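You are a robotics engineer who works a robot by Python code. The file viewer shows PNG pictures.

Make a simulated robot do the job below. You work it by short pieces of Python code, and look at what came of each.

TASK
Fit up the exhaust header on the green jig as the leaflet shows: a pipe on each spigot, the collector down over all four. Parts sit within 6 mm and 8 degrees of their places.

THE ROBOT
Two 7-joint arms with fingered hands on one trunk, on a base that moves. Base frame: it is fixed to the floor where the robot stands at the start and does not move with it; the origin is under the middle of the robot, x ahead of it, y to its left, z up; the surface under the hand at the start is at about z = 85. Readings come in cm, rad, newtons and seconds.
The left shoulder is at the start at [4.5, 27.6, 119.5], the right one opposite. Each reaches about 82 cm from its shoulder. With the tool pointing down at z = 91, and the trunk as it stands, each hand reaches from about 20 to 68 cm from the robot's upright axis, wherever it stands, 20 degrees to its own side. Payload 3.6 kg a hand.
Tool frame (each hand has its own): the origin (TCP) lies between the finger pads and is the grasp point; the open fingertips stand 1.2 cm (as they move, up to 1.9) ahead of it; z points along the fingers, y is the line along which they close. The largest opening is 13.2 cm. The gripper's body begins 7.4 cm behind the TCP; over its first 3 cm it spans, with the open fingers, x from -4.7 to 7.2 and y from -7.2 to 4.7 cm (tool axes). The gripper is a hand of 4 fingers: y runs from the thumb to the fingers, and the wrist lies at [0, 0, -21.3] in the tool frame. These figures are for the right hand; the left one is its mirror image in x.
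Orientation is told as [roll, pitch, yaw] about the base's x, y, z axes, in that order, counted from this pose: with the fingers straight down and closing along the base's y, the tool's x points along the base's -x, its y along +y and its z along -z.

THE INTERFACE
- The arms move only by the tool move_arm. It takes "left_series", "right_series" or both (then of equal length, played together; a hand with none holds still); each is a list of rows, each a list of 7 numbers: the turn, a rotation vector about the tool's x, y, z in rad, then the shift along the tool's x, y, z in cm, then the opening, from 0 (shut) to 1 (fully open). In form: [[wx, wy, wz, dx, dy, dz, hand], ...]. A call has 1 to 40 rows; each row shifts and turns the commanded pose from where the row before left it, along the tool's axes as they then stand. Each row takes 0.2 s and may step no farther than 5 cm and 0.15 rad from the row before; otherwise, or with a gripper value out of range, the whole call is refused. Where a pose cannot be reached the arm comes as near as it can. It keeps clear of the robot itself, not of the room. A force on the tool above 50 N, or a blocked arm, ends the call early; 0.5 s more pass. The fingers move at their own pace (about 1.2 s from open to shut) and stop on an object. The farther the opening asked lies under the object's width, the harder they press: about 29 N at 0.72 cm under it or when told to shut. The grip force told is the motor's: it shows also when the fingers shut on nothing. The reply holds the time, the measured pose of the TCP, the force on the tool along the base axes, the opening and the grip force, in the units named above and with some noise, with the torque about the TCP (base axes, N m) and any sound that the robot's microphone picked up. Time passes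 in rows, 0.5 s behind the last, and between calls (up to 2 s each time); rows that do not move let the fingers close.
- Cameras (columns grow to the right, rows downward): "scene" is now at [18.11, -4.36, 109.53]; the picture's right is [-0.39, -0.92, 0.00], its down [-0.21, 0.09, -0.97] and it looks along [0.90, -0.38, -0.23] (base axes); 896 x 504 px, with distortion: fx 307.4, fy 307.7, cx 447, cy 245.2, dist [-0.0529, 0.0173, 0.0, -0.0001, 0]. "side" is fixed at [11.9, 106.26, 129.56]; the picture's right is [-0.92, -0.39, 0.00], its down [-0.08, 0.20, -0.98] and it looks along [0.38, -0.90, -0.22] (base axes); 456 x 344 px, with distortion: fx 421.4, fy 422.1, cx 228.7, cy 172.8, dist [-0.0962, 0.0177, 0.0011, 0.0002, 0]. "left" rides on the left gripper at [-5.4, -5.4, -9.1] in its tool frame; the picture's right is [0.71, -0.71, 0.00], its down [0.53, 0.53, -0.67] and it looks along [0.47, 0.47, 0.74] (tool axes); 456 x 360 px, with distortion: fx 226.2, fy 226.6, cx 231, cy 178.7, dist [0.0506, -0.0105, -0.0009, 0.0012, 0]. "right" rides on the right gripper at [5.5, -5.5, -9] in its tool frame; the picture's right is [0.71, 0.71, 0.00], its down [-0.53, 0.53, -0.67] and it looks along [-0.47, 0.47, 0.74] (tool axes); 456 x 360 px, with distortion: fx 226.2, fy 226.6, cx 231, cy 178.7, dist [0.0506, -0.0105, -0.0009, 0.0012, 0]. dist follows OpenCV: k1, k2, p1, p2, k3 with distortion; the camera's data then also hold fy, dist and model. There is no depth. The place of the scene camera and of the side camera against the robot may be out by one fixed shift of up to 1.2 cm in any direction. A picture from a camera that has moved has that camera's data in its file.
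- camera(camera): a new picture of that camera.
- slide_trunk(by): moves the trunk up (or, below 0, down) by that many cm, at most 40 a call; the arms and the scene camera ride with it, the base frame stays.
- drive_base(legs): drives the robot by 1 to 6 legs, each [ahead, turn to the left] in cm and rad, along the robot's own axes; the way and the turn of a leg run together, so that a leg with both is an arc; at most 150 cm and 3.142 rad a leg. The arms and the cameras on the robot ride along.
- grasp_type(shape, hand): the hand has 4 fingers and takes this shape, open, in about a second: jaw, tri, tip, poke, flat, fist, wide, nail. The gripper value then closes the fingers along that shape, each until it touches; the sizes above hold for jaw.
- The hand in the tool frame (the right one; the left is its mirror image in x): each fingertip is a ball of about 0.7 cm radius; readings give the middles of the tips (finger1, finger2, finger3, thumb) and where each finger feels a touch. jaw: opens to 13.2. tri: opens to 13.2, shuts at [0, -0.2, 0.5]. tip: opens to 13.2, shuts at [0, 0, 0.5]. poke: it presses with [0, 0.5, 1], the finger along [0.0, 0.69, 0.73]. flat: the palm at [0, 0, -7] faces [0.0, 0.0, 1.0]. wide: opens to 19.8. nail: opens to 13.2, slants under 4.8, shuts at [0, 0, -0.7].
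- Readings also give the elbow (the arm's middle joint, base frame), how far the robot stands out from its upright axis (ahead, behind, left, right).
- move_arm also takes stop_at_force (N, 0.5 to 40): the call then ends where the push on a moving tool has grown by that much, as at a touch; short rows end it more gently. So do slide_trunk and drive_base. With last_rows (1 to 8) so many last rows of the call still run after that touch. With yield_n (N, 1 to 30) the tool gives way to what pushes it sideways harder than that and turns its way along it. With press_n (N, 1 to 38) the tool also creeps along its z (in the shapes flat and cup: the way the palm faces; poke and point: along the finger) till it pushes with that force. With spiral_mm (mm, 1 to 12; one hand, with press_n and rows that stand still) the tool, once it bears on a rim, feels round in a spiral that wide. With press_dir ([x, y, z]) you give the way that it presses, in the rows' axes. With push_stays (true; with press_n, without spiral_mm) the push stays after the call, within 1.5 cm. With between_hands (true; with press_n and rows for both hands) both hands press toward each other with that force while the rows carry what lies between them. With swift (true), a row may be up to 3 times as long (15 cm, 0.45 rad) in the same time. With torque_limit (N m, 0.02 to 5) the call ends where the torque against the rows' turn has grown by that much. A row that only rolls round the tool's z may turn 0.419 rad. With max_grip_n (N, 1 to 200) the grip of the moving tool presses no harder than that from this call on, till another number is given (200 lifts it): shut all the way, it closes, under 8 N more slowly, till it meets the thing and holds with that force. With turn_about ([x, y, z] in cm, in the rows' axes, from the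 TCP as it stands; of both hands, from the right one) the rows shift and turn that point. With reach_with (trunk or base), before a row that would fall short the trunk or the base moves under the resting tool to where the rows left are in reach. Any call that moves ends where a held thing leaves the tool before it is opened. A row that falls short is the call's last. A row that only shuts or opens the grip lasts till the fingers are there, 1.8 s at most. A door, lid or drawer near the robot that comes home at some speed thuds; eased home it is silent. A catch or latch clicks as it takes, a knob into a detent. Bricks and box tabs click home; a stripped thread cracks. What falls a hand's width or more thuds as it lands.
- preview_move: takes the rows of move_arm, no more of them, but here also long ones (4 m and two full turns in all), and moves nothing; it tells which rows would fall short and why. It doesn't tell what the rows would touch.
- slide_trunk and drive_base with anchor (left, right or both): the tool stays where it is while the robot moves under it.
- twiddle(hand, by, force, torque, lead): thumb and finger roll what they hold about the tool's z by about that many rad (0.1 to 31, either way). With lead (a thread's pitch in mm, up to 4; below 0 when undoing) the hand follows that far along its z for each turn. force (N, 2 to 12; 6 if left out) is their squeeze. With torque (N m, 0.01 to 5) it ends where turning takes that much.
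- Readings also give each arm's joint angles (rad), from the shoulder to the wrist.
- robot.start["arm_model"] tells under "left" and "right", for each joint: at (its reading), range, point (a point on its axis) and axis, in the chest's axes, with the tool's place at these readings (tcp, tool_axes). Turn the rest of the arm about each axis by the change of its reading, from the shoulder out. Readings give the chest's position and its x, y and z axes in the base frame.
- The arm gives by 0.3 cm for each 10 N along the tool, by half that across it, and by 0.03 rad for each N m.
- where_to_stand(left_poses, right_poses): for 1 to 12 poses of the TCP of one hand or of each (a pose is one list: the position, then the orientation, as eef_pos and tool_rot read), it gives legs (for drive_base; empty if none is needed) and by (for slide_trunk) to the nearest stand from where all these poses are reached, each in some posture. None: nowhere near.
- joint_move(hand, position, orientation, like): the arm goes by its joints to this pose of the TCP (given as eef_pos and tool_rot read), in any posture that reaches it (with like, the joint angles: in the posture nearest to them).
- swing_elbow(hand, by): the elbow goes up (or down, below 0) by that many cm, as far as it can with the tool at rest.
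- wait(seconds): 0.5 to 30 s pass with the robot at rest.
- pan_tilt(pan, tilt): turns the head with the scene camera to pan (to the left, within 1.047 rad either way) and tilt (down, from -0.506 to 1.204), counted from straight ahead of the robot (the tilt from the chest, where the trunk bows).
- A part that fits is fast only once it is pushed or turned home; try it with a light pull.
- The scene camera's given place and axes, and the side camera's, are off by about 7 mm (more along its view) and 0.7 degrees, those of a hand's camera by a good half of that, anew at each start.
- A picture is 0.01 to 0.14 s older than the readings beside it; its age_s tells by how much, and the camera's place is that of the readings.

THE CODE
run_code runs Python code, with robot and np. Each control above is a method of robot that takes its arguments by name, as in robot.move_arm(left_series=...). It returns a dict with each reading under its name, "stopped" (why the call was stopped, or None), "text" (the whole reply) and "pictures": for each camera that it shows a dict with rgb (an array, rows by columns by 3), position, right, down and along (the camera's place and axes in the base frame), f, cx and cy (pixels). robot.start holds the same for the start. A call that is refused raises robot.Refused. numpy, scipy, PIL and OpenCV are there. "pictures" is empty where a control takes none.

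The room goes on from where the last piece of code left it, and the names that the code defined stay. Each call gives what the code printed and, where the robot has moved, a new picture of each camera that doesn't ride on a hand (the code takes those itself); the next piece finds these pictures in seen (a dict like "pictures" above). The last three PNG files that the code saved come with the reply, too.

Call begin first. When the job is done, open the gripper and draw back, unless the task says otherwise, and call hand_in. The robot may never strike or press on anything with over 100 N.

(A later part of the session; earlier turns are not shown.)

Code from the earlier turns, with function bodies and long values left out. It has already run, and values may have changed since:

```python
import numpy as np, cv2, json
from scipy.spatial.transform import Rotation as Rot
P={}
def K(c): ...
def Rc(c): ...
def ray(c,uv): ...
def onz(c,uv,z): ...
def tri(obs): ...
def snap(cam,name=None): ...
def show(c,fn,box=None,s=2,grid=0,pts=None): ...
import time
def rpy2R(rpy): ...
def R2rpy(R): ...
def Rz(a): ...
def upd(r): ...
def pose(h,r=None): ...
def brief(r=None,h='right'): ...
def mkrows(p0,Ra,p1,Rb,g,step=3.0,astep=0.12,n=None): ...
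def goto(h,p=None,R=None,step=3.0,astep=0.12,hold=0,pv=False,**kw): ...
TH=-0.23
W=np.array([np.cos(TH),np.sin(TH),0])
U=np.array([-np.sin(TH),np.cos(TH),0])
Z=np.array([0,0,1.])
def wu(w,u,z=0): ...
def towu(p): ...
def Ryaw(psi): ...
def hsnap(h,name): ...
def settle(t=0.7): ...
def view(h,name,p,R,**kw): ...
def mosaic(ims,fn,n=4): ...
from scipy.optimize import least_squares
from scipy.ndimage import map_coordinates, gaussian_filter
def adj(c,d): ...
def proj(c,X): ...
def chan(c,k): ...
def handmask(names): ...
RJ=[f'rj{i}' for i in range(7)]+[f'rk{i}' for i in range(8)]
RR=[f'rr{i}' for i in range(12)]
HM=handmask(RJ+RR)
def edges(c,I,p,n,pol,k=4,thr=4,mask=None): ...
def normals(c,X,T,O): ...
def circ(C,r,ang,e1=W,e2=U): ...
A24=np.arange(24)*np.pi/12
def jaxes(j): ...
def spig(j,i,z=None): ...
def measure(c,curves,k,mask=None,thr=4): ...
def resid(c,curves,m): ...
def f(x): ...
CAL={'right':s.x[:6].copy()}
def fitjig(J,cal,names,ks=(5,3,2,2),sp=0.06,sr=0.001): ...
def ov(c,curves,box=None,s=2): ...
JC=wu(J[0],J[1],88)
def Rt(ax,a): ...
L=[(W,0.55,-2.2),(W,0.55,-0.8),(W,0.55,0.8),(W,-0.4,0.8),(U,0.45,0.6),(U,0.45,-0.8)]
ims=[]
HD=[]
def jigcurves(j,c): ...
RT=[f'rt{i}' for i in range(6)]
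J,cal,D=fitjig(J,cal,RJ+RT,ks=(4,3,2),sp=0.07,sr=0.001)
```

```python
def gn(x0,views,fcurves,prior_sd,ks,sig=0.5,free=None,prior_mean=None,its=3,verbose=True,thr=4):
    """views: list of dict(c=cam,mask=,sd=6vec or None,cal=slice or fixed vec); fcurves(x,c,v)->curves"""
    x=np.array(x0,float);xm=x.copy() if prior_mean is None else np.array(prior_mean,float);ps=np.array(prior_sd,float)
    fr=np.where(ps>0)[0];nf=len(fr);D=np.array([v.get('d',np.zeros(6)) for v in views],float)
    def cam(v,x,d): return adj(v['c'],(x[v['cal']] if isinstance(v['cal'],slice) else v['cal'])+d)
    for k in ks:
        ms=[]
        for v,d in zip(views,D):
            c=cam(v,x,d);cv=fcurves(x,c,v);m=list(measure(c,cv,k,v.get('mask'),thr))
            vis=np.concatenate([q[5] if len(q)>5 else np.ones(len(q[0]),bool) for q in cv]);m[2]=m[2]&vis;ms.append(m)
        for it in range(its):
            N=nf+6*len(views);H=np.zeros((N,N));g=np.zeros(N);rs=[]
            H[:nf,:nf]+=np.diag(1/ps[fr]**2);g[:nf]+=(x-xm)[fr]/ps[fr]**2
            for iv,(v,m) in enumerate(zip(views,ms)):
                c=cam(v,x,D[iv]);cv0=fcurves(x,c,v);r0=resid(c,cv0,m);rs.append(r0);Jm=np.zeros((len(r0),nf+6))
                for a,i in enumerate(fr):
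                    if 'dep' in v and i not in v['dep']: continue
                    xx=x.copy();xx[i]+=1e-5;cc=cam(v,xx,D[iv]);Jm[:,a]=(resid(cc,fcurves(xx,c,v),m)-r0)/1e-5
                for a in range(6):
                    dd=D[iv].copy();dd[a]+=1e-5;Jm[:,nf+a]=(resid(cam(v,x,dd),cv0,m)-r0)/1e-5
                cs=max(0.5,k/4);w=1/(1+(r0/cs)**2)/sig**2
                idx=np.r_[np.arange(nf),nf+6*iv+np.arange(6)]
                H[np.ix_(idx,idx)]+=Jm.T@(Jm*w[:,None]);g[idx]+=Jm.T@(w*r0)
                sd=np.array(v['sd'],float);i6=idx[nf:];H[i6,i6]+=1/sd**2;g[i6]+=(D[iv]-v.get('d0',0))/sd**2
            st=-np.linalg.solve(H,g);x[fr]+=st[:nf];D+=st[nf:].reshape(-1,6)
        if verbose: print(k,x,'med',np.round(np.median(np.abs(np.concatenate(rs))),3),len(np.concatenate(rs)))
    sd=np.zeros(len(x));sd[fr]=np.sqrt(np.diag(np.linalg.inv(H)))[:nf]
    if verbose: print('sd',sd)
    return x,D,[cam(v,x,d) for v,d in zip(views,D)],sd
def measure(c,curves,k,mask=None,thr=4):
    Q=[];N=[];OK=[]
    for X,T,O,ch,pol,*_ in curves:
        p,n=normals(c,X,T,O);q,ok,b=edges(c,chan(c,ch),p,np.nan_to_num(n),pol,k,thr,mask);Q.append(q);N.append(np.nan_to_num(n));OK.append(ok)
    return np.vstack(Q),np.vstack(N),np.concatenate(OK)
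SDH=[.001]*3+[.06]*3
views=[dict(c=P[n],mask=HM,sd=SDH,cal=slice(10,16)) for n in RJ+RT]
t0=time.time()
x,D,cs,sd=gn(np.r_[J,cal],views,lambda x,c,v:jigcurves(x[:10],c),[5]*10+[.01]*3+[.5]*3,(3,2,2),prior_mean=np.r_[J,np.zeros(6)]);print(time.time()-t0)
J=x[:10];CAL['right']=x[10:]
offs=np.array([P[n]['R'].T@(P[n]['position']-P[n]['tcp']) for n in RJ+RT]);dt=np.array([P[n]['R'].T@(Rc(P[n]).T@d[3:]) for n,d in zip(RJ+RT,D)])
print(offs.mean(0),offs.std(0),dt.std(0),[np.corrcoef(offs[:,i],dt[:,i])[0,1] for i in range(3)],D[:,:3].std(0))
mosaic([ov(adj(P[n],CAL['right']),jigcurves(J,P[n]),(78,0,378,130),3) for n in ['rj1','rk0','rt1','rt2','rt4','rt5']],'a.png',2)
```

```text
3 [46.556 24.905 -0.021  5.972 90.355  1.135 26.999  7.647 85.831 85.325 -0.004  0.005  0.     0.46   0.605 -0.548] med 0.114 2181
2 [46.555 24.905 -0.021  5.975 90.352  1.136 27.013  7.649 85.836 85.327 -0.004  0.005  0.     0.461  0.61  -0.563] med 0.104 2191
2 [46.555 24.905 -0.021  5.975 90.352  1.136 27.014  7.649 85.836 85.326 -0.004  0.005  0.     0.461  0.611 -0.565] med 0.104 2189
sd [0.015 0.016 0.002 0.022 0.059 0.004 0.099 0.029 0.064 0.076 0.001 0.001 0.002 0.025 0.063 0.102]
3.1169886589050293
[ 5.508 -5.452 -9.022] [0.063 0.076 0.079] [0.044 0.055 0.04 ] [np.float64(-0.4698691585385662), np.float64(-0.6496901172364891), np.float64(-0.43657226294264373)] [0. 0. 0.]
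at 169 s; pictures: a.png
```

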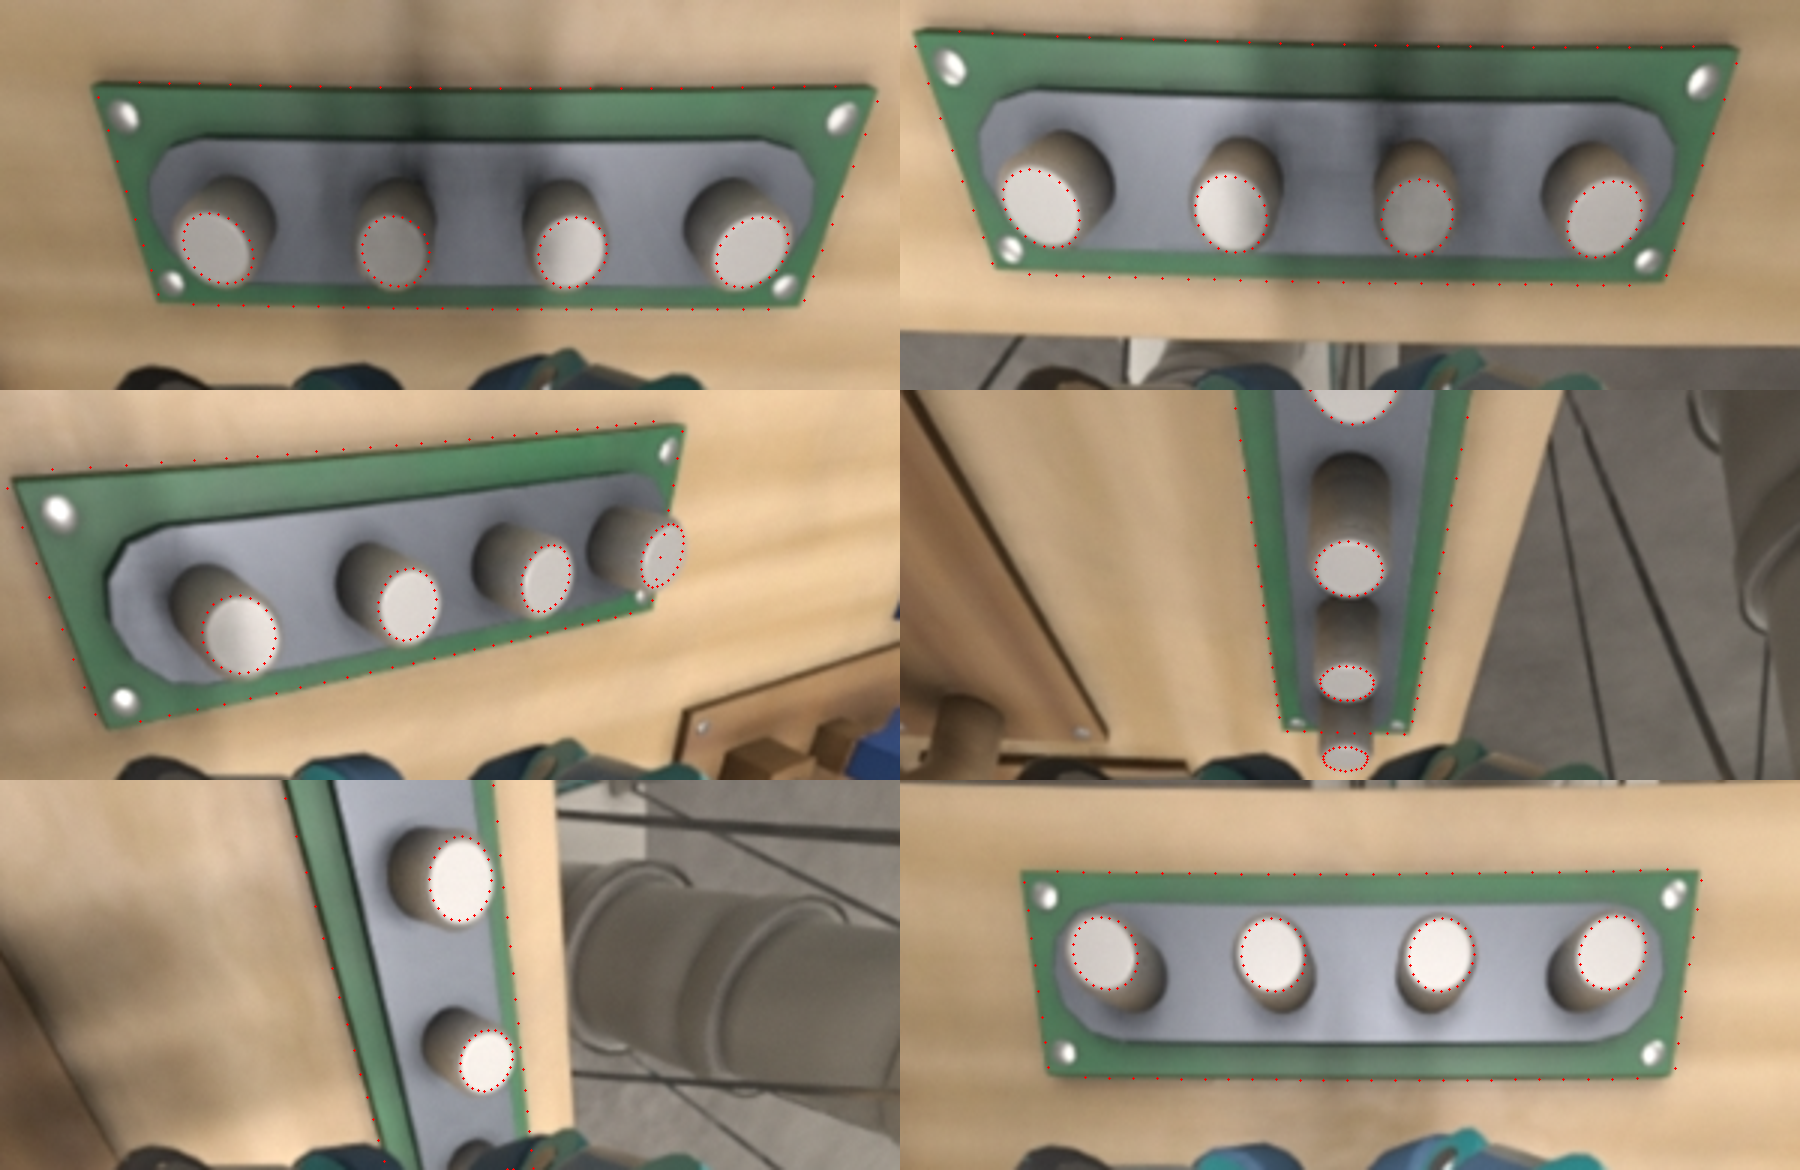

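```python
OFF={'right':np.array([5.508,-5.452,-9.022])}
for n in RJ+RT+RR:
    c=P[n]
    if 'pos0' not in c: c['pos0']=c['position'].copy();c['position']=(c['pos0']+c['tcp']+c['R']@OFF['right'])/2
SDH=[.0007]*3+[.04]*3
views=[dict(c=P[n],mask=HM,sd=SDH,cal=slice(10,16)) for n in RJ+RT]
x,D,cs,sd=gn(np.r_[J,CAL['right']],views,lambda x,c,v:jigcurves(x[:10],c),[5]*10+[.01]*3+[.5]*3,(2,2),prior_mean=np.r_[J,np.zeros(6)])
J=x[:10];CAL['right']=x[10:];print(D.std(0)*[1e3,1e3,1e3,1,1,1])
HA=HD+['h0','h1','h2','h3','h1_0.9_0.8','h1_0.35_0.35']
mosaic([ov(P[n],jigcurves(J,P[n]),tuple(np.r_[proj(P[n],JC)[0]-[150,90],proj(P[n],JC)[0]+[150,90]].astype(int)//2*2),2)[:360,:600] for n in ['hd0','hd2','hd5','h0','h1','h2']],'a.png',3)
```

```text
2 [46.578 24.915 -0.022  5.989 90.34   1.137 27.065  7.66  85.822 85.282 -0.004  0.005 -0.     0.46   0.623 -0.598] med 0.113 2187
2 [46.578 24.915 -0.022  5.989 90.338  1.138 27.068  7.661 85.822 85.284 -0.004  0.005 -0.     0.46   0.625 -0.6  ] med 0.107 2188
sd [0.011 0.011 0.002 0.015 0.041 0.003 0.071 0.021 0.046 0.061 0.001 0.001 0.001 0.022 0.046 0.073]
[0.387 0.29  0.318 0.036 0.039 0.028]
at 169 s; pictures: a.png
```

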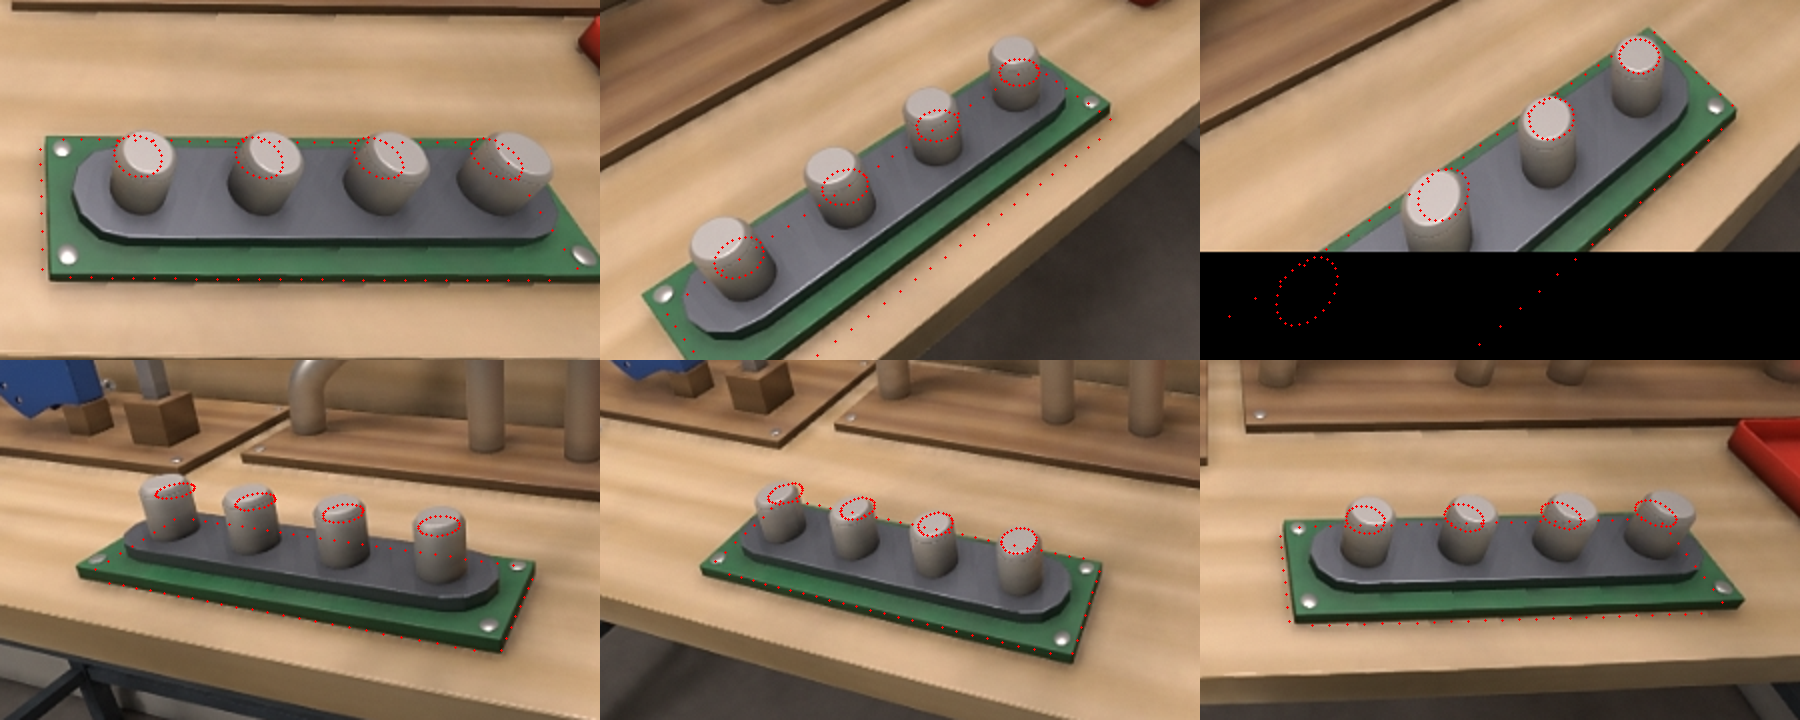

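```python
mp={'hd0':[(145,151),(268,152),(391,153),(513,154)],'hd2':[(120,238),(233,166),(331,107),(413,53)],'hd5':[None,(233,194),(348,117),(438,53)],
'h0':[(166,122),(248,132),(339,143),(440,154)],'h1':[(177,133),(252,146),(331,163),(419,180)],'h2':[(169,147),(273,146),(370,144),(467,142)]}
def f(x):
    o=[]
    for n,l in mp.items():
        org=(proj(P[n],JC)[0]-[150,90]).astype(int)//2*2;c=adj(P[n],x[:6])
        for i,q in enumerate(l):
            if q: o+=list(proj(c,spig(J,i))[0]-(org+np.array(q)/2-0.5))
    return np.r_[o,x[:3]/0.02,x[3:6]/1.0]
s=least_squares(f,np.zeros(6));print(s.x,s.fun)
```

```text
[-0.007  0.005 -0.002  0.267  0.93   1.118] [-1.886 -1.205 -0.236 -1.075  0.659 -1.214  1.325 -1.42   2.498  1.888  1.321  1.972  0.587  0.51   1.692  0.808  0.485  2.018 -0.16   1.119  0.641  1.054
 -0.472 -0.692 -0.686 -0.586 -1.434 -0.508 -2.822  0.075  0.319 -2.066 -0.524 -1.128 -0.363 -1.718 -1.49  -1.855 -0.434  1.153 -1.206  0.572  0.394  0.462
  0.761  0.348 -0.342  0.251 -0.079  0.267  0.93   1.118]
at 169 s; pictures: none, as the robot has not moved
```

```python
for n in HA: P[n]['hd']=0.0 if n in ('h0','h1','h1_0.9_0.8','h1_0.35_0.35') else (-0.279 if n=='h2' else -0.233)
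P['s_scene']['hd']=0.0
def hadj(c,x):
    o=adj(c,x[:6]);o['position']=o['position']+Rz(c['hd'])@x[6:9];return o
def f(x):
    o=[]
    for n,l in mp.items():
        org=(proj(P[n],JC)[0]-[150,90]).astype(int)//2*2;c=hadj(P[n],x)
        for i,q in enumerate(l):
            if q: o+=list(proj(c,spig(J,i))[0]-(org+np.array(q)/2-0.5))
    return np.r_[o,x[:3]/0.02,x[3:9]/1.0]
s=least_squares(f,np.zeros(9));print(s.x,s.fun);xh=s.x
for k in (4,2,2):
    ms=[measure(hadj(P[n],xh),jigcurves(J,P[n]),k) for n in HA]
    def f(x): return np.concatenate([resid(hadj(P[n],x),jigcurves(J,P[n]),m) for n,m in zip(HA,ms)]+[x[:3]/0.02,x[3:9]/1.0])
    s=least_squares(f,xh,loss='soft_l1',f_scale=0.5,x_scale=[.01]*3+[1]*6);xh=s.x;print(xh,np.median(np.abs(s.fun)))
for n,m in zip(HA,ms): e=resid(hadj(P[n],xh),jigcurves(J,P[n]),m);print(n,len(e),np.round(np.median(np.abs(e)),2))
mosaic([ov(hadj(P[n],xh),jigcurves(J,P[n]),tuple(np.r_[proj(P[n],JC)[0]-[150,90],proj(P[n],JC)[0]+[150,90]].astype(int)//2*2),2)[:360,:600] for n in ['hd0','hd2','hd6','h0','h1','h2']],'a.png',3)
```

```text
[-0.005 -0.005 -0.001  0.189  0.545  1.202 -0.264  0.42  -0.107] [-0.177 -0.648  0.901 -0.691  0.97  -0.995  0.569 -1.363  1.     0.403 -0.032  0.568 -0.769 -0.736  0.237 -0.235  0.656  0.487 -0.798 -0.219 -0.685 -0.094
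 -0.228  0.106  0.069  0.319 -0.262  0.494 -1.369  1.159  0.238 -1.219 -0.23  -0.3    0.223 -0.938 -0.723 -1.155  0.43   1.807 -0.76   1.222  0.262  1.11
 -0.088  0.998 -0.265 -0.273 -0.044  0.189  0.545  1.202 -0.264  0.42  -0.107]
[-0.008 -0.007 -0.003  0.329  0.389  1.391 -0.214  0.679 -0.413] 0.32358511796405837
[-0.008 -0.007 -0.003  0.348  0.372  1.388 -0.217  0.697 -0.426] 0.32547501807444174
[-0.008 -0.007 -0.003  0.348  0.373  1.387 -0.217  0.697 -0.427] 0.3222163721474418
hd0 150 0.38
hd1 150 0.18
hd2 147 0.29
hd3 144 0.23
hd4 119 0.46
hd5 102 0.26
hd6 150 0.17
h0 112 0.8
h1 134 0.45
h2 146 0.29
h3 150 0.21
h1_0.9_0.8 119 0.53
h1_0.35_0.35 140 0.42
at 169 s; pictures: a.png
```

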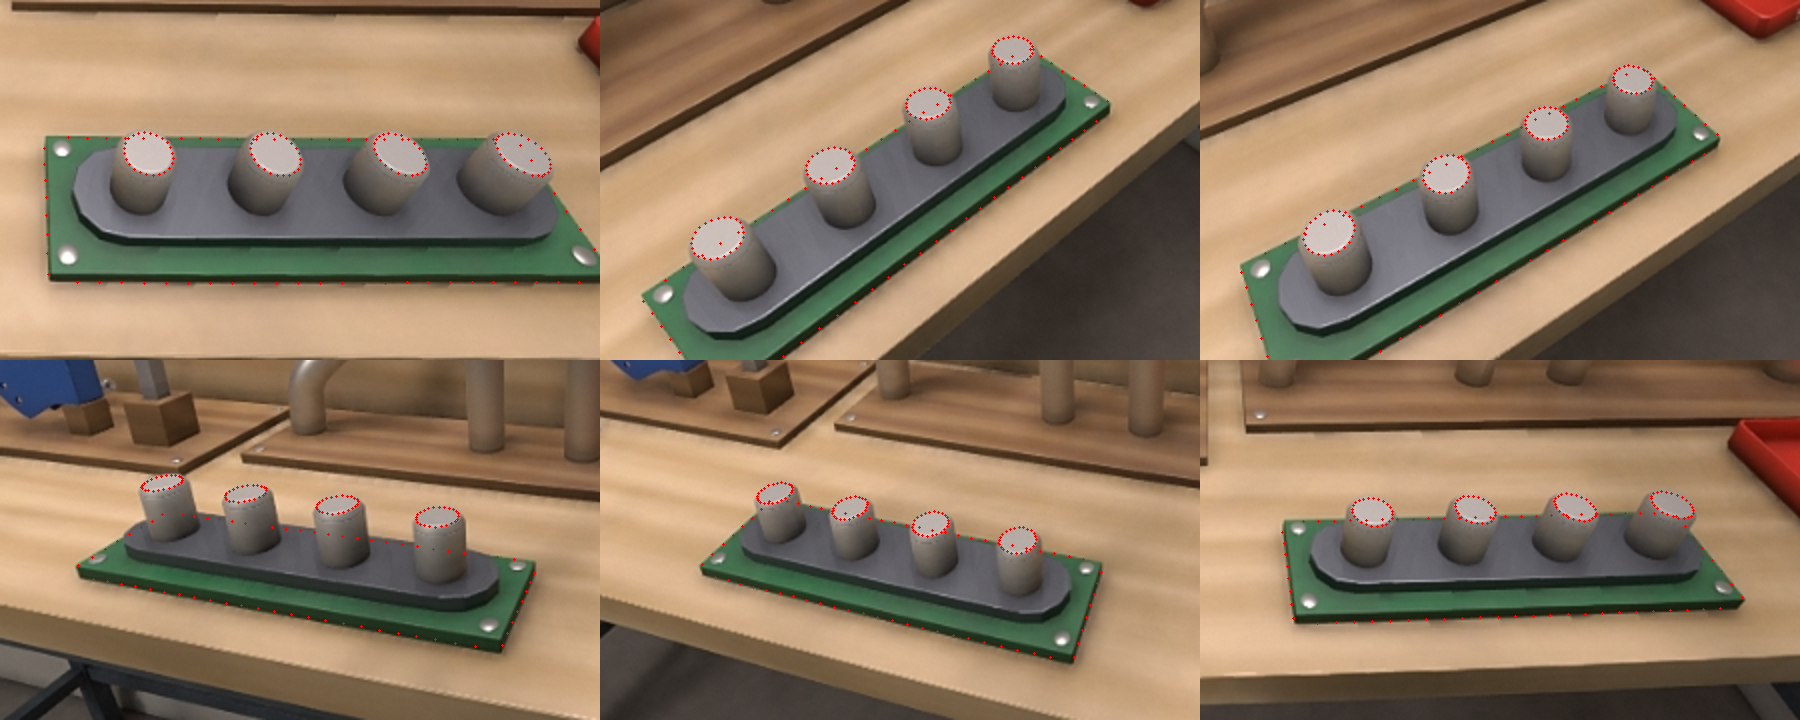

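```python
def C_(n):
    c=P[n]
    return hadj(c,xh) if 'hd' in c else adj(c,CAL[c['cam']])
tops={0:[('rr0',(264,70)),('rr1',(219,110)),('rr2',(202,75)),('rr4',(363,105))],1:[('rr1',(91,69)),('rr3',(229,68)),('rr4',(254,64)),('rr5',(252,32))],
2:[('rr4',(154,64)),('rr6',(241,23)),('rr7',(314,47)),('rr9',(235,81))],3:[('rr4',(80,106)),('rr7',(217,95))]}
for i,l in tops.items():
    X,e=tri([(C_(n),uv) for n,uv in l]);print(i,towu(X),np.abs(e).max())
for uv,uv2 in [((338,213),(339,262)),((427,222),(451,237)),((476,227),(497,227)),((609,239),(593,204))]:
    X,e=tri([(C_('h0'),uv),(C_('h3'),uv2)]);print(towu(X),np.abs(e).max())
def edges(c,I,p,n,pol,k=4,thr=4,mask=None):
    s=np.arange(-k-1,k+1.01,0.25);t=np.c_[-n[:,1],n[:,0]]
    def der(I):
        prof=0
        for o in (-0.7,0,0.7):
            q=p[:,None,:]+s[None,:,None]*n[:,None,:]+o*t[:,None,:]
            prof=prof+map_coordinates(I,[q[...,1],q[...,0]],order=1,mode='nearest')/3
        if pol==2: return -gaussian_filter(prof,(0,3),order=(0,2),mode='nearest')*16
        return gaussian_filter(prof,(0,2.5),order=(0,1),mode='nearest')*4
    if isinstance(I,list): d=np.sqrt(sum(der(a)**2 for a in I));I=I[0]
    else: d=der(I);d=np.abs(d) if pol==0 else d*np.sign(pol)
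    dd=d[:,4:-4];j=np.argmax(dd*np.exp(-0.5*(s[4:-4]/(1.0*k))**2),1)+4;i=np.arange(len(p))
    for _ in range(3):
        j=np.clip(j+(d[i,j+1]>d[i,j])*1-(d[i,j-1]>d[i,j])*1,3,len(s)-4)
    a,b,e=d[i,j-1],d[i,j],d[i,j+1];off=0.5*(a-e)/np.minimum(a-2*b+e,-1e-6)
    q=p+(s[j]+0.25*np.clip(off,-1,1))[:,None]*n
    H,Wd=I.shape;ok=(b>thr)&(b>=a)&(b>=e)&(p[:,0]>k+2)&(p[:,0]<Wd-k-3)&(p[:,1]>k+2)&(p[:,1]<H-k-3)
    if mask is not None: ok&=~mask[np.clip(p[:,1],0,H-1).astype(int),np.clip(p[:,0],0,Wd-1).astype(int)]
    return q,ok,b
def chan(c,k):
    I=c['rgb'].astype(np.float32)
    if k=='g': return I.mean(2)
    if k=='rgb': return [I.mean(2),(I[...,0]-I[...,2])*1.2,(I[...,1]-I[...,0])*1.0]
def cline(sh,n=(8,5,8,5,4)):
    L,H,h1,h2,Rb=sh[:5];al=np.arctan2(L,h2-h1);t=Rb*np.tan(al/2);Pn=[];Tn=[]
    for z in np.linspace(0.3,h1-t,n[0],endpoint=False): Pn.append((0,z));Tn.append(0)
    for a in np.linspace(0,al,n[1],endpoint=False): Pn.append((Rb-Rb*np.cos(a),h1-t+Rb*np.sin(a)));Tn.append(a)
    ln=np.hypot(L,h2-h1)
    for s in np.linspace(t,ln-t,n[2],endpoint=False): Pn.append((s*np.sin(al),h1+s*np.cos(al)));Tn.append(al)
    for a in np.linspace(al,0,n[3],endpoint=False): Pn.append((L-Rb+Rb*np.cos(a),h2+t-Rb*np.sin(a)));Tn.append(a)
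    for z in np.linspace(h2+t,H-0.3,n[4]): Pn.append((L,z));Tn.append(0)
    Pn=np.array(Pn);Tn=np.array(Tn);o=np.zeros(len(Tn))
    return np.c_[Pn[:,0],o,Pn[:,1]],np.c_[np.sin(Tn),o,np.cos(Tn)]
NN={'o':(6,5,12,5,4),'i':(14,4,3,4,4)}
def pframe(q): # w,u,z,phi,tilt_w,tilt_u (lean of the top toward +w,+u)
    return wu(*q[:3]),Rot.from_rotvec(q[4]*U-q[5]*W).as_matrix()@Rz(TH+q[3])
def pipecurves(B,R,sh,kind,c,rim=True,occ=()):
    Pn,Tn=cline(sh,NN[kind]);C=B+Pn@R.T;T=Tn@R.T;r=sh[5]
    v=C-c['position'];vp=v-(v*T).sum(1)[:,None]*T;d=np.linalg.norm(vp,axis=1)[:,None];e1=vp/d;e2=np.cross(T,e1);k=np.clip(r/d,0,.9)
    good=(d[:,0]/np.linalg.norm(v,axis=1))>0.22;out=[]
    for sg in (1,-1):
        O=-k*e1+sg*np.sqrt(1-k*k)*e2;out.append([C+r*O,T,O,'rgb',0,good.copy()])
    X,Tt,O=circ(B,r,A24,R[:,0],R[:,1]);vv=c['position']-X;out.append([X,Tt,O,'rgb',0,(O*vv).sum(1)/np.linalg.norm(vv,axis=1)>0.12])
    Ct=B+R@[sh[0],0,sh[1]];X,Tt,O=circ(Ct,r,A24,R[:,0],R[:,1]);vv=c['position']-X
    out.append([X,Tt,O,'rgb',0,((O*vv).sum(1)/np.linalg.norm(vv,axis=1)<-0.05)&rim])
    el=(c['position']-Ct)@R[:,2]/np.linalg.norm(c['position']-Ct)
    X,Tt,O=circ(Ct,sh[6],A24,R[:,0],R[:,1]);out.append([X,Tt,O,'g',2,np.full(24,bool(el>0.5 and rim))])
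    return out
def occl(c,curves,tubes,marg=0.15):
    for cv in curves:
        X=cv[0];v=X-c['position'];dist=np.linalg.norm(v,axis=1);v=v/dist[:,None]
        for C,r,own in tubes:
            e=C-c['position'];t=v@e.T;pd=np.sqrt(np.maximum((e*e).sum(1)[None]-t*t,0))
            cv[5]=cv[5]&~((pd<(r-0.08 if own else r+marg))&(t<dist[:,None]-(1.0 if own else 0))).any(1)
    return curves
def tube(B,R,sh): return B+cline(sh,(14,8,16,8,8))[0]@R.T
SH={'o':np.array([9.6,20,4.5,15.5,4,1.6,1.55]),'i':np.array([2.7,20,11.5,16,4,1.6,1.55])}
KIND='oiio'
```

```text
0 [ 71.376  27.126 104.355] 1.1
1 [ 67.377  16.387 104.772] 2.1
2 [ 67.098   7.925 104.9  ] 1.6
3 [ 70.659  -0.099 104.833] 0.1
[68.15  37.216 86.311] 0.0
[67.566 19.404 86.221] 0.1
[67.456 10.725 86.057] 0.2
[ 66.579 -10.326  86.416] 0.4
at 169 s; pictures: none, as the robot has not moved
```

```python
bt=np.array([[68.15,37.2],[67.57,19.4],[67.46,10.72],[66.6,-10.3]]);tp=np.array([[71.38,27.13],[67.38,16.39],[67.1,7.92],[70.66,-0.1]])
Q=np.zeros((4,6));Q[:,:2]=bt;Q[:,2]=85.8;Q[:,3]=np.arctan2(*(tp-bt).T[::-1]);print(np.linalg.norm(tp-bt,axis=1),np.degrees(Q[:,3]))
SH={'o':np.array([10.7,18.9,4.5,15,4,1.55,1.5]),'i':np.array([2.95,19,11.3,15.5,4,1.55,1.5])}
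def rackcurves(x,c,v=None,doocc=True):
    sh={'o':x[24:31],'i':x[31:38]};out=[];tb=[];cvs=[]
    for i in range(4):
        B,R=pframe(x[6*i:6*i+6]);cvs.append(pipecurves(B,R,sh[KIND[i]],KIND[i],c))
        if doocc: tb.append(tube(B,R,sh[KIND[i]]))
    for i in range(4):
        if doocc: occl(c,cvs[i],[(tb[k],1.55,k==i) for k in range(4)])
        out+=cvs[i]
    return out
def ov(c,curves,box=None,s=2): return show(c,None,box,s,pts=np.vstack([proj(c,x[0][x[5]] if len(x)>5 else x[0]) for x in curves]))
xr=np.r_[Q.ravel(),SH['o'],SH['i']]
mosaic([ov(C_('h0'),rackcurves(xr,C_('h0')),(310,90,640,260),4),ov(C_('h3'),rackcurves(xr,C_('h3')),(300,100,630,270),4)],'a.png',1)
```

```text
[10.575  3.016  2.823 10.978] [-72.216 -93.612 -97.326  68.296]
at 169 s; pictures: a.png
```

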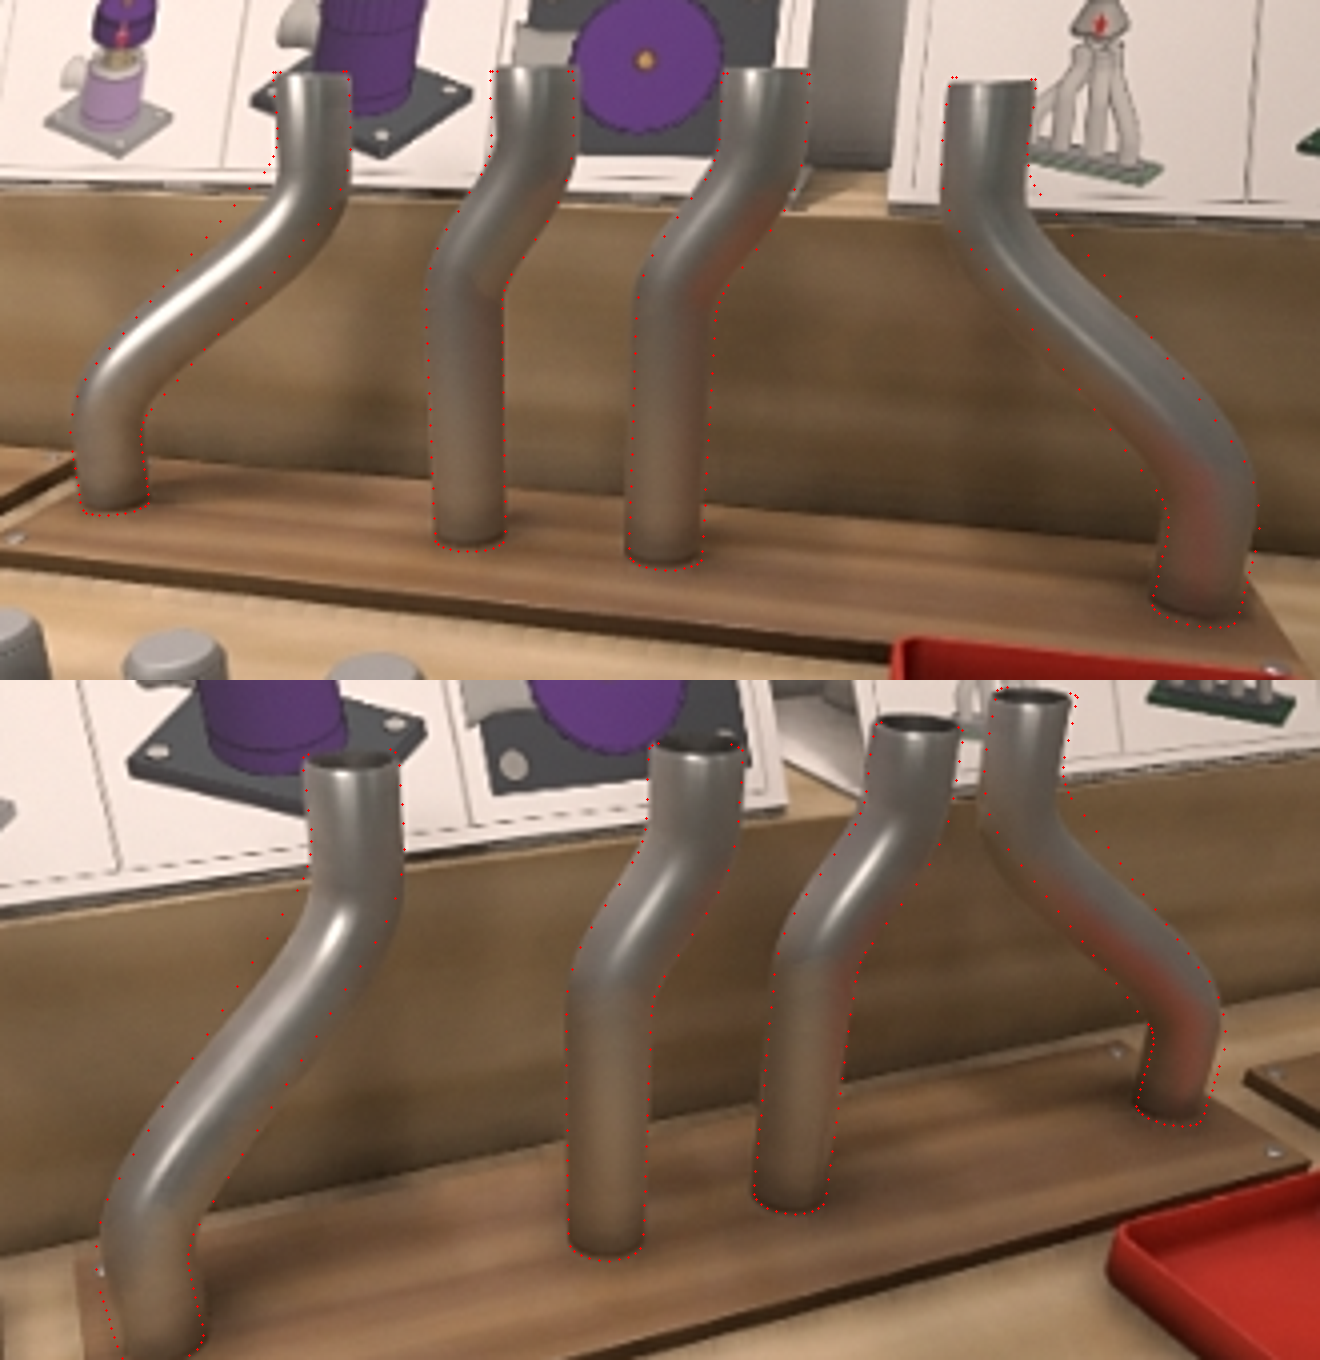

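```python
def gn(x0,views,fcurves,prior_sd,ks,sig=0.5,prior_mean=None,its=2,verbose=True,thr=4):
    x=np.array(x0,float);xm=x.copy() if prior_mean is None else np.array(prior_mean,float);ps=np.array(prior_sd,float)
    fr=np.where(ps>0)[0];nf=len(fr);D=np.array([v.get('d',np.zeros(6)) for v in views],float)
    def cam(v,x,d):
        cal=v.get('cal',np.zeros(6));return adj(v['c'],(x[cal] if isinstance(cal,slice) else cal)+d)
    for k in ks:
        ms=[]
        for v,d in zip(views,D):
            c=cam(v,x,d);v['meas']=True;cv=fcurves(x,c,v);v['meas']=False;m=list(measure(c,cv,k,v.get('mask'),thr))
            vis=np.concatenate([q[5] if len(q)>5 else np.ones(len(q[0]),bool) for q in cv]);m[2]=m[2]&vis;ms.append(m);v['m']=m
        for it in range(its):
            N=nf+6*len(views);H=np.zeros((N,N));g=np.zeros(N);rs=[]
            H[:nf,:nf]+=np.diag(1/ps[fr]**2);g[:nf]+=(x-xm)[fr]/ps[fr]**2
            for iv,(v,m) in enumerate(zip(views,ms)):
                c=cam(v,x,D[iv]);cv0=fcurves(x,c,v);r0=resid(c,cv0,m);rs.append(r0);Jm=np.zeros((len(r0),nf+6));v['r']=r0
                for a,i in enumerate(fr):
                    xx=x.copy();xx[i]+=1e-5;cc=cam(v,xx,D[iv]) if isinstance(v.get('cal'),slice) else c;Jm[:,a]=(resid(cc,fcurves(xx,c,v),m)-r0)/1e-5
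                for a in range(6):
                    dd=D[iv].copy();dd[a]+=1e-5;Jm[:,nf+a]=(resid(cam(v,x,dd),cv0,m)-r0)/1e-5
                cs=max(0.5,k/4);w=1/(1+(r0/cs)**2)/sig**2
                idx=np.r_[np.arange(nf),nf+6*iv+np.arange(6)]
                H[np.ix_(idx,idx)]+=Jm.T@(Jm*w[:,None]);g[idx]+=Jm.T@(w*r0)
                sd=np.array(v['sd'],float);i6=idx[nf:];H[i6,i6]+=1/sd**2;g[i6]+=D[iv]/sd**2
            st=-np.linalg.solve(H,g);x[fr]+=st[:nf];D+=st[nf:].reshape(-1,6)
    sd=np.zeros(len(x));sd[fr]=np.sqrt(np.diag(np.linalg.inv(H)))[:nf]
    if verbose: print('med',[ (len(r),round(float(np.median(np.abs(r))),2) if len(r) else 0) for r in rs])
    return x,D,[cam(v,x,d) for v,d in zip(views,D)],sd
SDS=[.0015]*3+[.08]*3
xr[27]=14.2;xr[26]=4.8
names=['h0','h1','h2','h3','hd0','hd4','hd6']+RR
views=[dict(c=C_(n),mask=HM if n[0]=='r' else None,sd=SDH if n[0]=='r' else SDS,head=n[0]=='h') for n in names]
ps=np.r_[[1,1,1,.3,.03,.03]*4,[1,1,1,1,2,.2,.2]*2]
t0=time.time()
xr,D,cs,sd=gn(xr,views,lambda x,c,v:rackcurves(x,c,v,v['meas'])+(jigcurves(J,c) if v['head'] else []),ps,(4,3,2,1.5),thr=3);print(time.time()-t0)
print(xr[:24].reshape(4,6),xr[24:].reshape(2,7),sd[:24].reshape(4,6),sd[24:].reshape(2,7),sep='\n')
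mosaic([ov(cs[0],rackcurves(xr,cs[0]),(310,90,640,260),4),ov(cs[3],rackcurves(xr,cs[3]),(300,100,630,270),4)],'a.png',1)
mosaic([ov(cs[7+i],rackcurves(xr,cs[7+i]),(0,0,456,130),2) for i in [0,1,2,3,4,7,9,10]],'b.png',2)
```

```text
med [(402, 0.23), (436, 0.18), (439, 0.17), (436, 0.18), (442, 0.17), (413, 0.19), (433, 0.16), (98, 0.21), (229, 0.19), (88, 0.23), (80, 0.54), (293, 0.28), (108, 0.29), (74, 0.15), (229, 0.23), (63, 0.16), (109, 0.19), (205, 0.19), (248, 0.21)]
30.863683938980103
[[ 67.757  36.984  86.065  -1.231   0.022  -0.034]
 [ 67.439  19.468  86.009  -1.586   0.      0.   ]
 [ 67.261  10.987  86.001  -1.582  -0.001  -0.   ]
 [ 66.767 -10.021  86.066   1.193   0.02    0.035]]
[[ 9.858 18.877  5.489 13.344  5.081  1.586  1.492]
 [ 3.103 18.918 11.098 15.59   3.939  1.585  1.481]]
[[0.018 0.011 0.018 0.004 0.003 0.003]
 [0.015 0.011 0.017 0.006 0.001 0.001]
 [0.016 0.012 0.017 0.006 0.001 0.001]
 [0.017 0.019 0.019 0.004 0.003 0.003]]
[[0.046 0.033 0.02  0.028 0.08  0.002 0.004]
 [0.017 0.015 0.038 0.037 0.21  0.002 0.003]]
at 169 s; pictures: a.png, b.png
```

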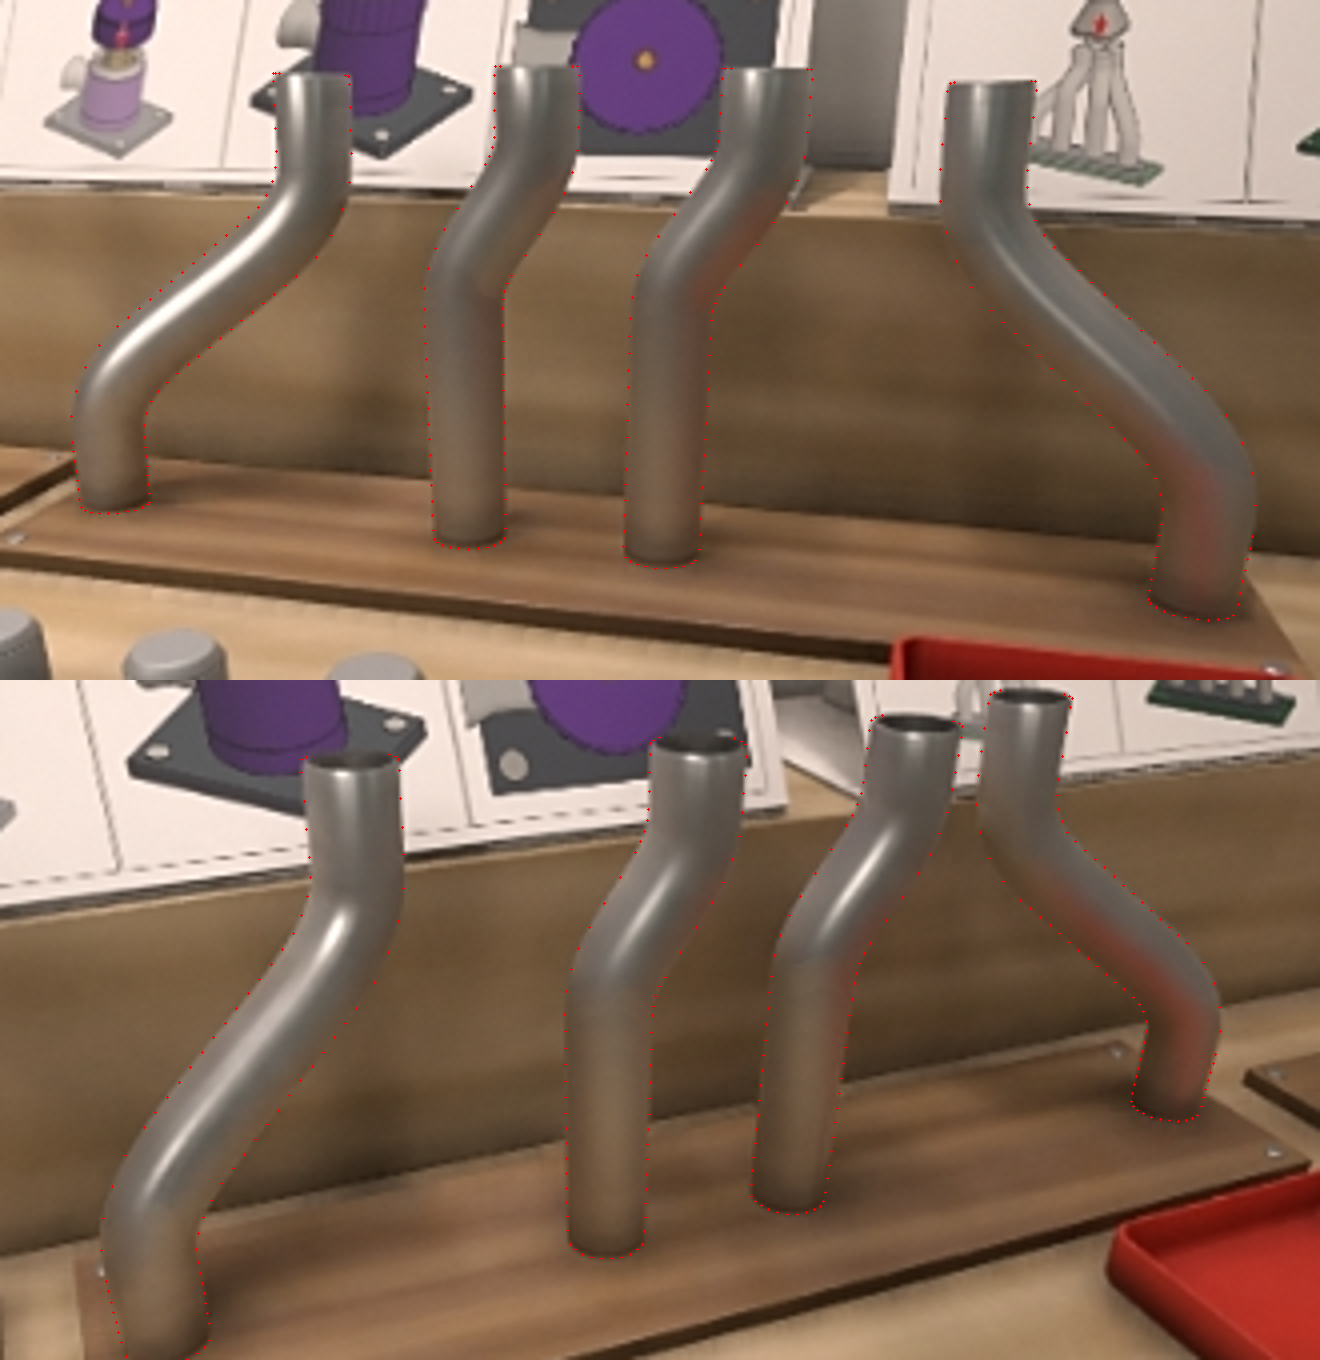

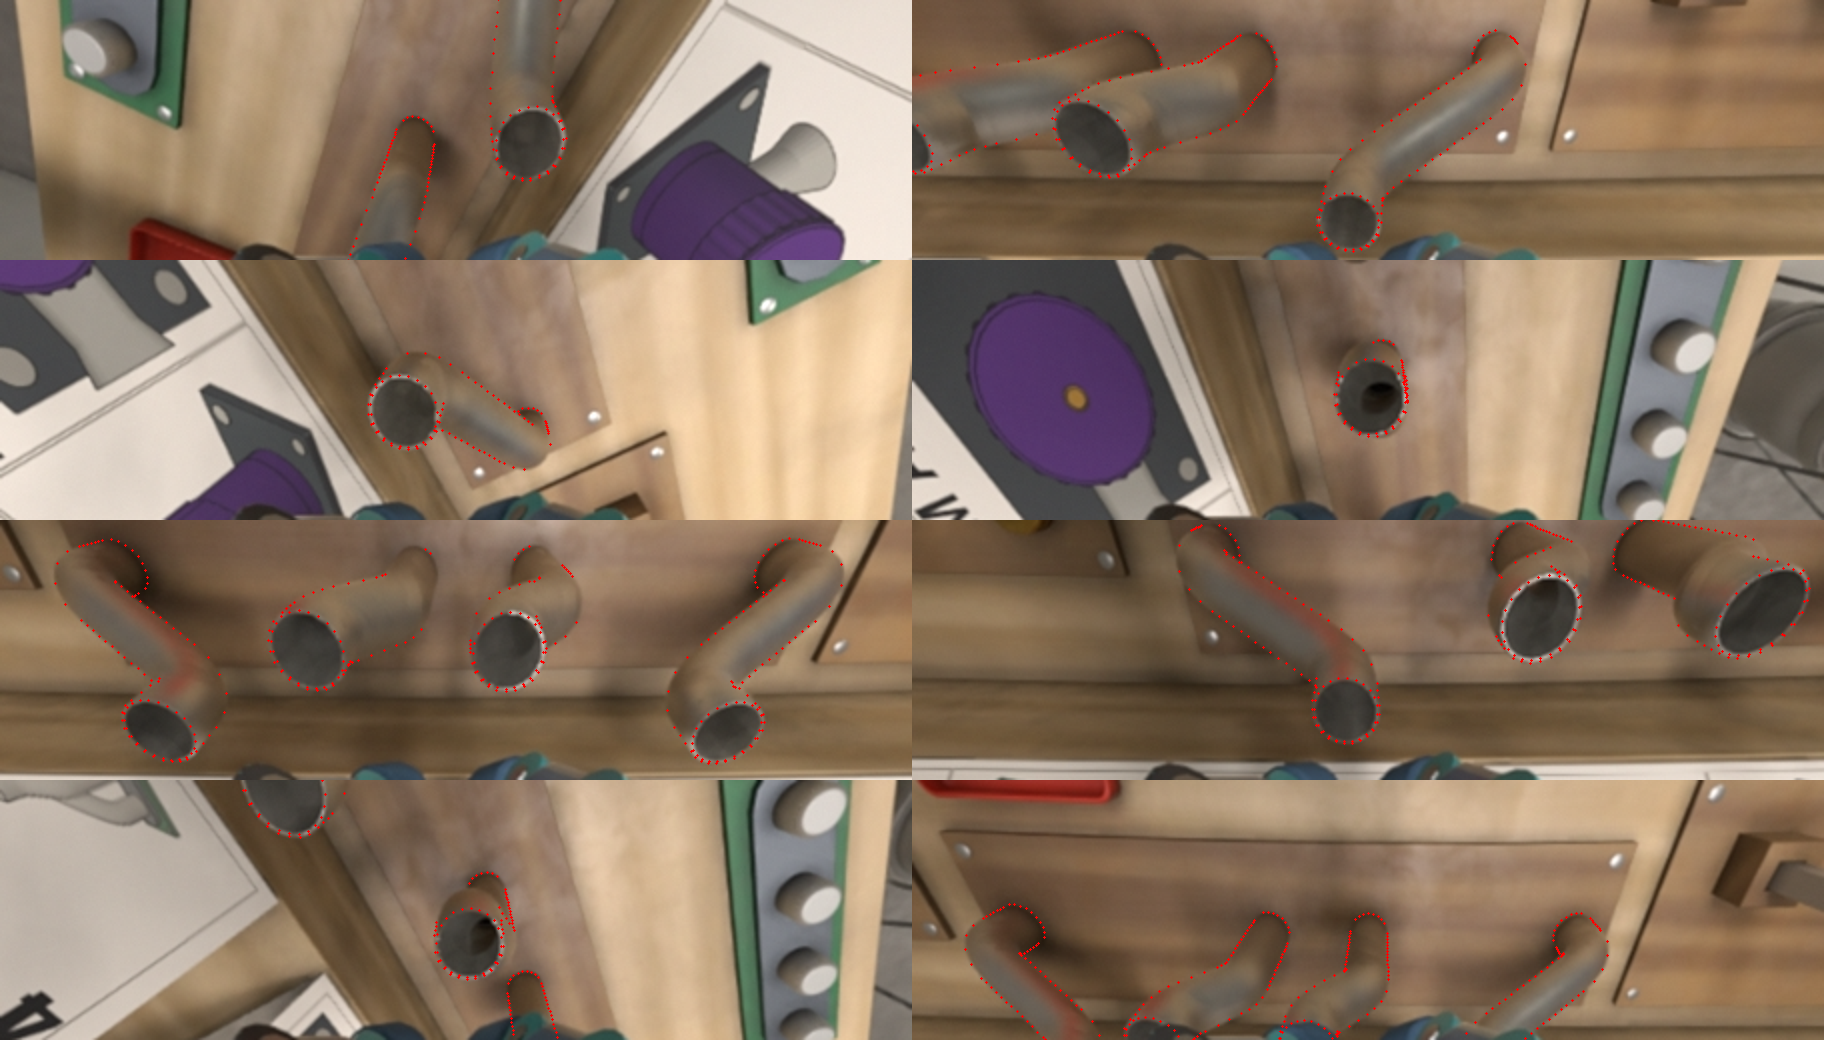

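```python
Q=xr[:24].reshape(4,6).copy();SH={'o':xr[24:31].copy(),'i':xr[31:38].copy()}
P['h1_-0.9_0.6']['hd']=0.0
X,e=tri([(C_('s_scene'),(736.5,290.5)),(C_('h1_-0.9_0.6'),(498,190)),(C_('hd6'),(701,136)),(C_('h3'),(821,176))]);print(towu(X),e)
def rsq(b,rc,n=6):
    Pn=[];On=[]
    for k in range(4):
        a0=k*np.pi/2;cc=(b-rc)*np.sqrt(2)*np.array([np.cos(a0+np.pi/4),np.sin(a0+np.pi/4)])
        o=np.array([np.cos(a0),np.sin(a0)]);t=np.array([-o[1],o[0]])
        for s in np.linspace(-1,1,n+1)[:-1]: Pn.append(o*b+t*s*(b-rc));On.append(o)
        for a in a0+np.linspace(0,np.pi/2,n+1)[:-1]: o2=np.array([np.cos(a),np.sin(a)]);Pn.append(cc+rc*o2);On.append(o2)
    Pn=np.array(Pn);On=np.array(On);z=np.zeros((len(Pn),1))
    return np.c_[Pn,z],np.c_[-On[:,1],On[:,0],z],np.c_[On,z]
# shape: b,rc,hs,hn,Ht,rn
def colcurves(B,R,sh,c):
    b,rc,hs,hn,Ht,rn=sh[:6];cp=c['position'];out=[]
    X,T,O=rsq(b,rc);X=B+X@R.T;T=T@R.T;O=O@R.T;f=(O*(cp-X)).sum(1)/np.linalg.norm(cp-X,axis=1)
    out.append([X,T,O,'rgb',0,f>0.15])
    Xs=X+R[:,2]*hs;sl=np.linalg.norm((X-B),axis=1)-rn;Nn=O*(hn-hs)+R[:,2]*sl[:,None];f2=(Nn*(cp-Xs)).sum(1)
    out.append([Xs,T,O,'rgb',0,(f<0)&(f2>0)])
    Ct=B+R[:,2]*Ht;Xt,Tt,Ot=circ(Ct,rn,A24,R[:,0],R[:,1]);out.append([Xt,Tt,Ot,'rgb',0,(Ot*(cp-Xt)).sum(1)<0])
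    out.append([*circ(Ct,rn-0.08,A24,R[:,0],R[:,1]),'g',0,(Ot*(cp-Xt)).sum(1)>0])
    v=B-cp;vp=v-(v@R[:,2])*R[:,2];d=np.linalg.norm(vp);e1=vp/d;e2=np.cross(R[:,2],e1);k=min(rn/d,.9)
    Xf,_,Of=rsq(b,rc,40);Xf=B+(Xf+[0,0,hs])@R.T;Xn,_,_=circ(B+R[:,2]*hn,rn,np.arange(180)*np.pi/90,R[:,0],R[:,1])
    for sg in (1,-1):
        o=-k*e1+sg*np.sqrt(1-k*k)*e2;s=np.linspace(hn+.3,Ht-.3,5)[:,None]
        out.append([B+rn*o+s*R[:,2],np.tile(R[:,2],(5,1)),np.tile(o,(5,1)),'rgb',0,np.full(5,d>8)])
        p0=Xf[np.argmax((Xf-B)@o)];p1=Xn[np.argmax((Xn-B)@o)]
        for _ in range(4):
            nn=np.cross(p0-cp,p1-cp);nn*=np.sign(nn@o)/np.linalg.norm(nn)
            p0=Xf[np.argmax((Xf-cp)@nn)];p1=Xn[np.argmax((Xn-cp)@nn)]
        s=np.linspace(.1,.9,10)[:,None];t=(p1-p0)/np.linalg.norm(p1-p0)
        out.append([p0+s*(p1-p0),np.tile(t,(10,1)),np.tile(nn,(10,1)),'rgb',0,np.full(10,d>15)])
    return out
w_,u_,z_=towu(X)
xc=np.array([w_,u_,85,0,0,0,4.2,2.0,1.0,z_-85-2.2,z_-85,2.5])
def cc(x,c,v=None): return colcurves(*pframe(x[:6]),x[6:],c)
CN=['s_scene','h1_-0.9_0.6','hd6','h3','hd1','hd5']
def boxat(c,X,h): u,v=proj(c,X)[0].astype(int);return (u-h,v-h,u+h,v+h)
mosaic([ov(C_(n),cc(xc,C_(n)),boxat(C_(n),wu(w_,u_,89),60),5) for n in CN],'a.png',3)
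```

```text
[ 49.168 -43.745  94.036] [array([-1.8, -0.9]), array([0.8, 0.2]), array([1.6, 0.4]), array([-2. , -0.3])]
at 169 s; pictures: a.png
```

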